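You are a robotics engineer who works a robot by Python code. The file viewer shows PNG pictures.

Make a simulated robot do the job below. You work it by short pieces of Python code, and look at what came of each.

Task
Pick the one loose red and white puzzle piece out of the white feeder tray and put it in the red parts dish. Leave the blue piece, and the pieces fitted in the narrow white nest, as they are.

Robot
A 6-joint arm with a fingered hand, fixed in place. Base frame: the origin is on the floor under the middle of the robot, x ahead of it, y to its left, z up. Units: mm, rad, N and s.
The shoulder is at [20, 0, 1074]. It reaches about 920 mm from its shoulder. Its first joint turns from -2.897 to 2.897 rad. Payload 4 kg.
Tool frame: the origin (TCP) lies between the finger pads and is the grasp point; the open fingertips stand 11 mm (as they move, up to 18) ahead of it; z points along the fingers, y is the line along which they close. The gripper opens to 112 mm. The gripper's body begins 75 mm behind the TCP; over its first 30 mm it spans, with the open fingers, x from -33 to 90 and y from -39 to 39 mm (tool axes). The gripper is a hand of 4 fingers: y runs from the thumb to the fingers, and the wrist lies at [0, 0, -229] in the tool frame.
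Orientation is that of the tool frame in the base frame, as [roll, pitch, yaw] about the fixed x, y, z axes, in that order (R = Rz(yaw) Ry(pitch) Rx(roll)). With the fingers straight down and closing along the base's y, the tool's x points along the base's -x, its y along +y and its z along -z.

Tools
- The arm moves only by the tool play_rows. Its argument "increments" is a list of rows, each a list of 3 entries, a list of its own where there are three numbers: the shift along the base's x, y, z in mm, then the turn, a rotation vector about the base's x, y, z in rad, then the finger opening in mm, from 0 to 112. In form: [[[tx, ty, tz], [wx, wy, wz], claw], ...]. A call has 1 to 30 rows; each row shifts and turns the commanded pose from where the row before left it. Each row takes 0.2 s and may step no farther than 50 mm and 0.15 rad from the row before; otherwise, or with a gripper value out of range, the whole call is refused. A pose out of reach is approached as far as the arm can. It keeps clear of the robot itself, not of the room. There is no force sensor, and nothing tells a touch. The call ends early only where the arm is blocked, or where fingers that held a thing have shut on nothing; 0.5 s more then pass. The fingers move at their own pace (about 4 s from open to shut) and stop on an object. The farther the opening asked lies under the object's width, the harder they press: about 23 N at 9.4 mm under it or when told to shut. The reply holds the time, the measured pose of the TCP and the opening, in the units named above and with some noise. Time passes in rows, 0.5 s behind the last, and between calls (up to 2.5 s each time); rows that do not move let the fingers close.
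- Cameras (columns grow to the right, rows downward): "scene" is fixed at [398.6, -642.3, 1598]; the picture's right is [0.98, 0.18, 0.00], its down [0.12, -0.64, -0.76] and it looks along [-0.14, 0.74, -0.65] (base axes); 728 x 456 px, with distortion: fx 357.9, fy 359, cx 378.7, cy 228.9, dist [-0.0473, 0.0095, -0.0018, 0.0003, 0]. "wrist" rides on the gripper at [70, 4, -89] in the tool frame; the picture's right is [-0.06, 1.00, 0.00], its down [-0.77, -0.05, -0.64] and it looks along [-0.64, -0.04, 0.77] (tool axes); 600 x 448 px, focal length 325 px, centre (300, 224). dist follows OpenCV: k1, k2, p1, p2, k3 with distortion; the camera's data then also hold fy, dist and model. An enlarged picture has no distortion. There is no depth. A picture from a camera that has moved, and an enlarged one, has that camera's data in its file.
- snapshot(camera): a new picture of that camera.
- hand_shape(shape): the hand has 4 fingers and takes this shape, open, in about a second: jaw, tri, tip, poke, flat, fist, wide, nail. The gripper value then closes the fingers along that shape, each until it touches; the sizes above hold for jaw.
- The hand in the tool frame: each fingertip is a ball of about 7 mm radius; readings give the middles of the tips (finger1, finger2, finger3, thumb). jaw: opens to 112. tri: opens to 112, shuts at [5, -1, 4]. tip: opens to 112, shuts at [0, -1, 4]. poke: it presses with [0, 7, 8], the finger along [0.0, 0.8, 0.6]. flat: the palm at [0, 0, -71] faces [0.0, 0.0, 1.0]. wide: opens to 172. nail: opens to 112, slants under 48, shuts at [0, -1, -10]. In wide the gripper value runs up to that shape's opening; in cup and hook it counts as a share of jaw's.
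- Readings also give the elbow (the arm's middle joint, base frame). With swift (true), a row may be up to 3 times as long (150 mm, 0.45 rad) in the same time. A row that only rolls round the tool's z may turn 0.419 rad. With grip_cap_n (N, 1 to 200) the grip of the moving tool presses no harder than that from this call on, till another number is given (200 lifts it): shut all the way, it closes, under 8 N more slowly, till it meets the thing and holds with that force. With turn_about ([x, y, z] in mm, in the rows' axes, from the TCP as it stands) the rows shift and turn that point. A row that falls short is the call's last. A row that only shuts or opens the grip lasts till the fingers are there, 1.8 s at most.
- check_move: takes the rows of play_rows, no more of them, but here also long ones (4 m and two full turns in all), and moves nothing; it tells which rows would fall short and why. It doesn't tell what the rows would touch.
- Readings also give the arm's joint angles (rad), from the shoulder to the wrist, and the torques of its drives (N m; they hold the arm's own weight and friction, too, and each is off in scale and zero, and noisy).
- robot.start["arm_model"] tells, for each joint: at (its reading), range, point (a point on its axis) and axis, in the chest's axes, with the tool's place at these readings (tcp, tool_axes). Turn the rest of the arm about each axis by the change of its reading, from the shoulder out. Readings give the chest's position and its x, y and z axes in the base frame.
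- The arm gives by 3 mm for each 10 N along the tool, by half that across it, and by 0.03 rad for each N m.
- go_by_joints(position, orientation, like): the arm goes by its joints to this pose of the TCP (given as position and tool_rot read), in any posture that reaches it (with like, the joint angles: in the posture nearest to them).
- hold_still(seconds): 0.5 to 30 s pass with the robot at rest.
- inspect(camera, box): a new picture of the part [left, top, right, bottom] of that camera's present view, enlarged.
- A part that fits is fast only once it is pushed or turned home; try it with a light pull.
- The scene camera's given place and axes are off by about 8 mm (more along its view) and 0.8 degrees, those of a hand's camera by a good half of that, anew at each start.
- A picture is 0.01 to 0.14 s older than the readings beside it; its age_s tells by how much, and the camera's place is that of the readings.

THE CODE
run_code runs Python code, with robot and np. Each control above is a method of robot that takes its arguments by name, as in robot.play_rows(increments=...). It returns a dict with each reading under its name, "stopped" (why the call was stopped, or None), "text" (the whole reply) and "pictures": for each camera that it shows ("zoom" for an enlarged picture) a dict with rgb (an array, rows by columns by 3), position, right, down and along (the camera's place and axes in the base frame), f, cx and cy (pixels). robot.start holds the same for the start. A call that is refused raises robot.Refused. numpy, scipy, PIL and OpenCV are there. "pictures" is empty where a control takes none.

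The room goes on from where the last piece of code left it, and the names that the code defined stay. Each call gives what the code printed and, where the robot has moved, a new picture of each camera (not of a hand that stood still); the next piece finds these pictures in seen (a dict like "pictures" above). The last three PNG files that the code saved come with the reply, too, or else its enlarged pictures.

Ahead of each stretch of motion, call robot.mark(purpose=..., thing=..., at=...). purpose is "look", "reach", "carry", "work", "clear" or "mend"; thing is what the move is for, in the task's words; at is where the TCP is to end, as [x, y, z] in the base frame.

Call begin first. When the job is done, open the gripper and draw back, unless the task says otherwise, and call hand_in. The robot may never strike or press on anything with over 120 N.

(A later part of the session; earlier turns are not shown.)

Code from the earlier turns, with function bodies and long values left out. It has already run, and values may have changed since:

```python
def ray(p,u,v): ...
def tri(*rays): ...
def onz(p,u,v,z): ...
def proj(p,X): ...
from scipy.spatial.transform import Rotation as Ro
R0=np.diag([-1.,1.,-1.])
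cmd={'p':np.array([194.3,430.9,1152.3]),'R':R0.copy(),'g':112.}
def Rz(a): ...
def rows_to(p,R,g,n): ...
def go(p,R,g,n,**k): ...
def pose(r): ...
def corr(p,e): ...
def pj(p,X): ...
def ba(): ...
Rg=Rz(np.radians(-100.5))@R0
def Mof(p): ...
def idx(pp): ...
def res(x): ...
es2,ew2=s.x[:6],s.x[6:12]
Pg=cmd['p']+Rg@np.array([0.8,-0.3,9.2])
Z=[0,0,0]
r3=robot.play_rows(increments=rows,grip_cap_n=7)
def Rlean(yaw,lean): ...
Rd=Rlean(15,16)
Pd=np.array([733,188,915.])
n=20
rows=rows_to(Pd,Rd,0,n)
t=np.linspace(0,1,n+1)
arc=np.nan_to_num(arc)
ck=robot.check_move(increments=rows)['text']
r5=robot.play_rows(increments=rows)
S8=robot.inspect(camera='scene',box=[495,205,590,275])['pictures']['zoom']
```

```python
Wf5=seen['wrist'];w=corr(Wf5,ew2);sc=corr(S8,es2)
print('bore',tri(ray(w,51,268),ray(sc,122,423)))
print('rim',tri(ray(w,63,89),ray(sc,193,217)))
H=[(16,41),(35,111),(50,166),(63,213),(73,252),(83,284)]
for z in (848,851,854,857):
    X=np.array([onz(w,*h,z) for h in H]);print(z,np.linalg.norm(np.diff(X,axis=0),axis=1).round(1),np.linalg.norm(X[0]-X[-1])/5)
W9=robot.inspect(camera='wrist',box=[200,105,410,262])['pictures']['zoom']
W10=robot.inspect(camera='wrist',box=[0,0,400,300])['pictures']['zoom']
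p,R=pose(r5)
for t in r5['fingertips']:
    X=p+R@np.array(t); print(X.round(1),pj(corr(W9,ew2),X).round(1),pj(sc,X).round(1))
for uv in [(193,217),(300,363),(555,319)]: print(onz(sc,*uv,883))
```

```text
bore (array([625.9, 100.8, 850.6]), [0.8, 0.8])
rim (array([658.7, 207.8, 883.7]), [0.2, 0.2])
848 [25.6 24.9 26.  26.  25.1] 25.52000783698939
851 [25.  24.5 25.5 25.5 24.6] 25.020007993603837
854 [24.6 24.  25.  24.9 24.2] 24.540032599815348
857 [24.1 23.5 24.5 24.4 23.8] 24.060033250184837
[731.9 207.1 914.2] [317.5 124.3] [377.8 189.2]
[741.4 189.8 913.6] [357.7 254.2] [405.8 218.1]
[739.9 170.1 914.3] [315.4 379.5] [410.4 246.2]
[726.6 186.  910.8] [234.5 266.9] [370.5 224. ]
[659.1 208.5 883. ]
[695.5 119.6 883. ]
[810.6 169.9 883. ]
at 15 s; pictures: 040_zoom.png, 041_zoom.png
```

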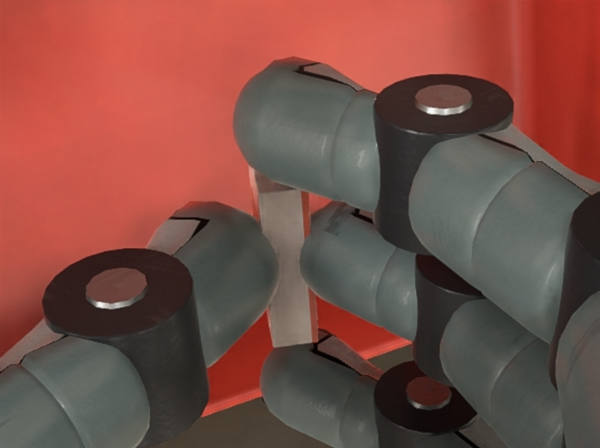

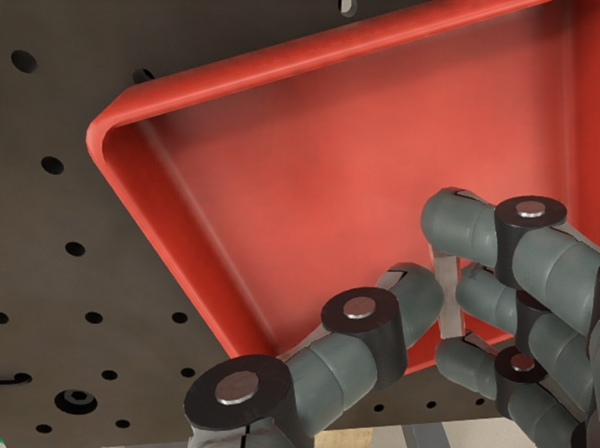

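```python
robot.mark(purpose='carry',thing='loose red and white puzzle piece',at=[735,189,870])
r6=go([735,189,870],Rd,0,7)
W11=robot.inspect(camera='wrist',box=[200,105,410,262])['pictures']['zoom']
S9=robot.inspect(camera='scene',box=[510,220,580,272])['pictures']['zoom']
```

```text
clock: 16.5
position: [734.9, 188.0, 871.2]
tool_rot: [2.862, -0.002, 1.833]
opening: 0.9
shape: jaw
fingertips: [[18.9, 2.5, 2.4], [-0.2, 6.9, 4.3], [-18.9, 0.8, 1.8], [-0.1, -8.6, 2.7]]
joint angles: [-0.255, 1.251, 0.0, 0.675, -0.007, 0.935, -0.002]
joint torques: [0.21, -25.91, -0.26, -5.46, 0.06, -0.09, 0.02]
elbow: [386.1, 96.7, 1160.9]
joints allow a turn about the tool's z of: [2.967, -2.967]
chest position: [-0.4, -0.0, 1074.5]
chest axes: [[1.0, 0.0, 0.0001], [0.0, 1.0, 0.0], [-0.0001, 0.0, 1.0]]
at 17 s; pictures: scene, wrist, 043_zoom.png, 044_zoom.png
```

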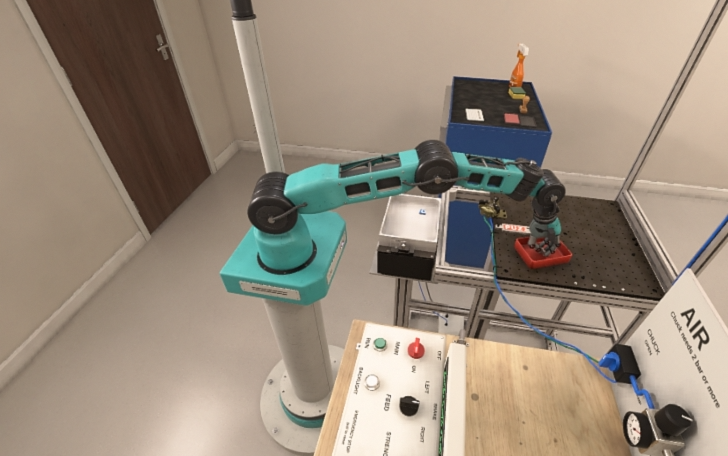

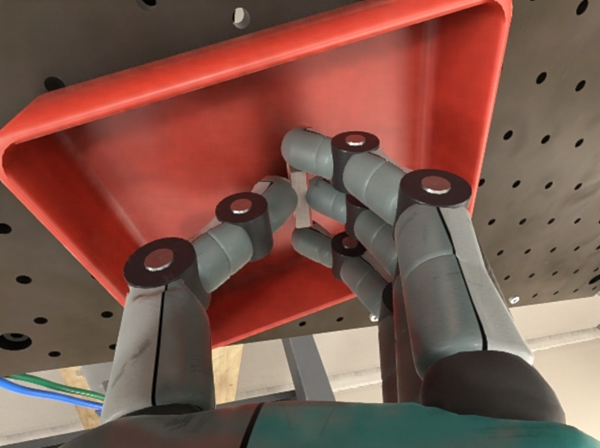

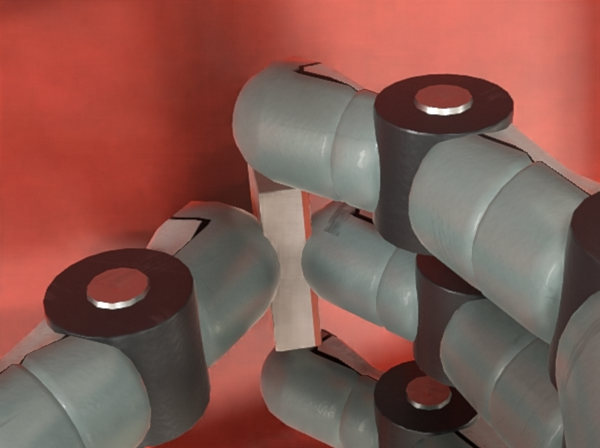

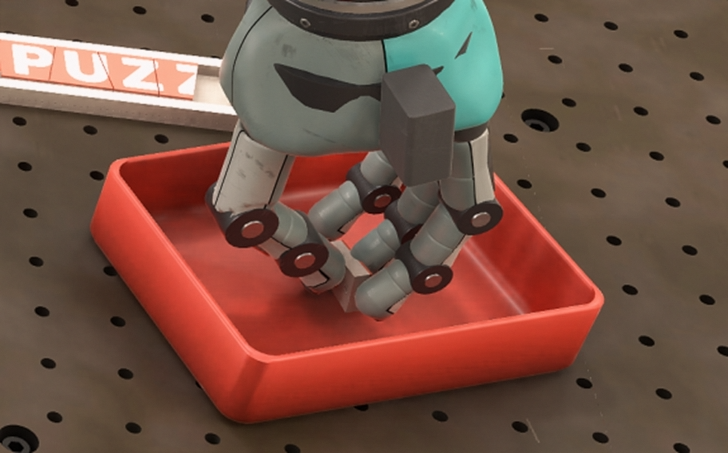

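```python
Pe=np.array([700,180,985.])
robot.mark(purpose='clear',thing='loose red and white puzzle piece',at=Pe.tolist())
up=rows_to(Pe,Rd,16,10)
for i,r in enumerate(up): r[2]=16. if i<3 else 60.
r7=robot.play_rows(increments=[[Z,Z,16]]+up);cmd.update(p=Pe,g=60);print(r7['text'])
S10=robot.inspect(camera='scene',box=[470,185,590,285])['pictures']['zoom']
S11=robot.inspect(camera='scene',box=[360,175,480,285])['pictures']['zoom']
W12=robot.inspect(camera='wrist',box=[220,30,380,150])['pictures']['zoom']
```

```text
clock: 19.9
position: [699.4, 177.7, 984.4]
tool_rot: [2.862, -0.002, 1.833]
opening: 59.7
shape: jaw
fingertips: [[19.2, 37.1, 5.2], [0.1, 37.0, 3.9], [-19.1, 36.5, 5.2], [-0.4, -37.5, 3.1]]
joint angles: [-0.255, 0.97, 0.0, 0.918, -0.007, 0.974, 0.0]
joint torques: [-1.01, -24.43, -0.1, -6.54, 0.03, -0.22, 0.06]
elbow: [351.4, 86.4, 1261.5]
joints allow a turn about the tool's z of: [2.967, -2.967]
chest position: [-0.3, -0.0, 1074.5]
chest axes: [[1.0, 0.0, 0.0], [0.0, 1.0, 0.0], [0.0, 0.0, 1.0]]
at 20 s; pictures: scene, wrist, 047_zoom.png, 048_zoom.png, 049_zoom.png
```

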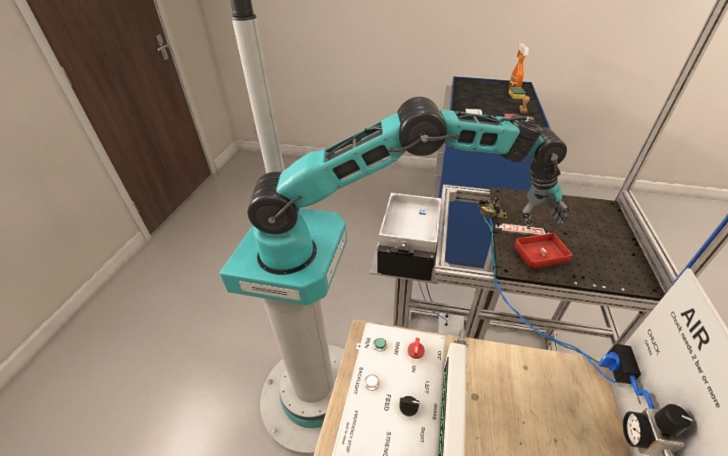

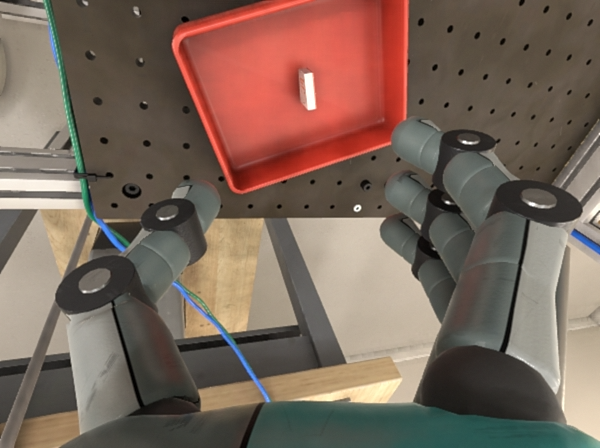

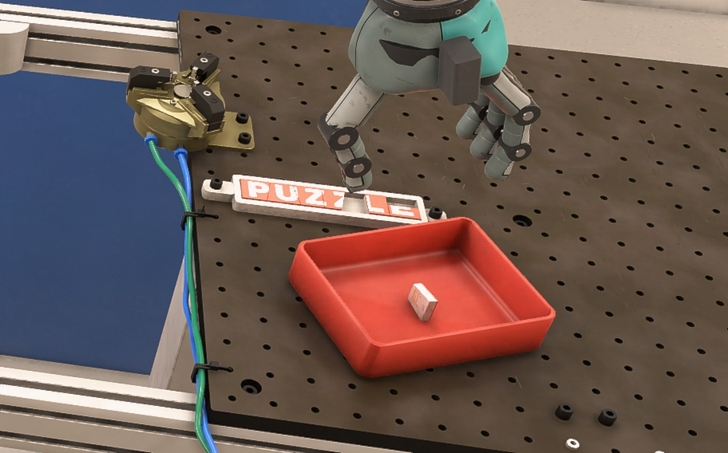

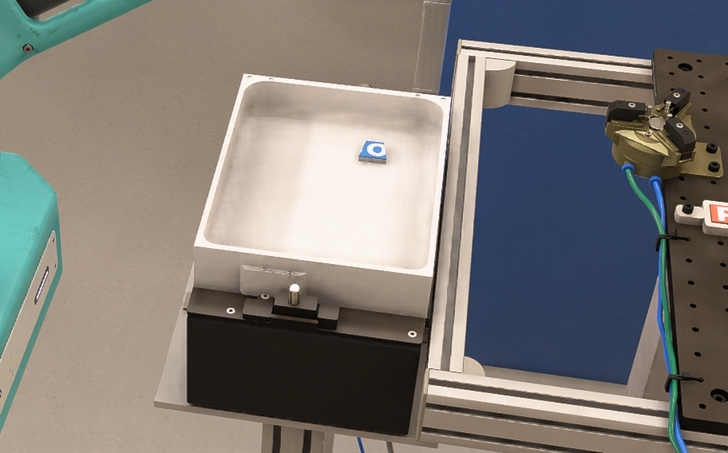

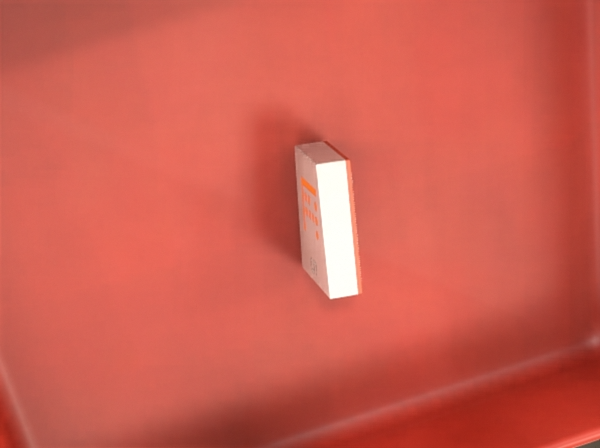

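Request:
hand_in()

```text
Handed in.
```

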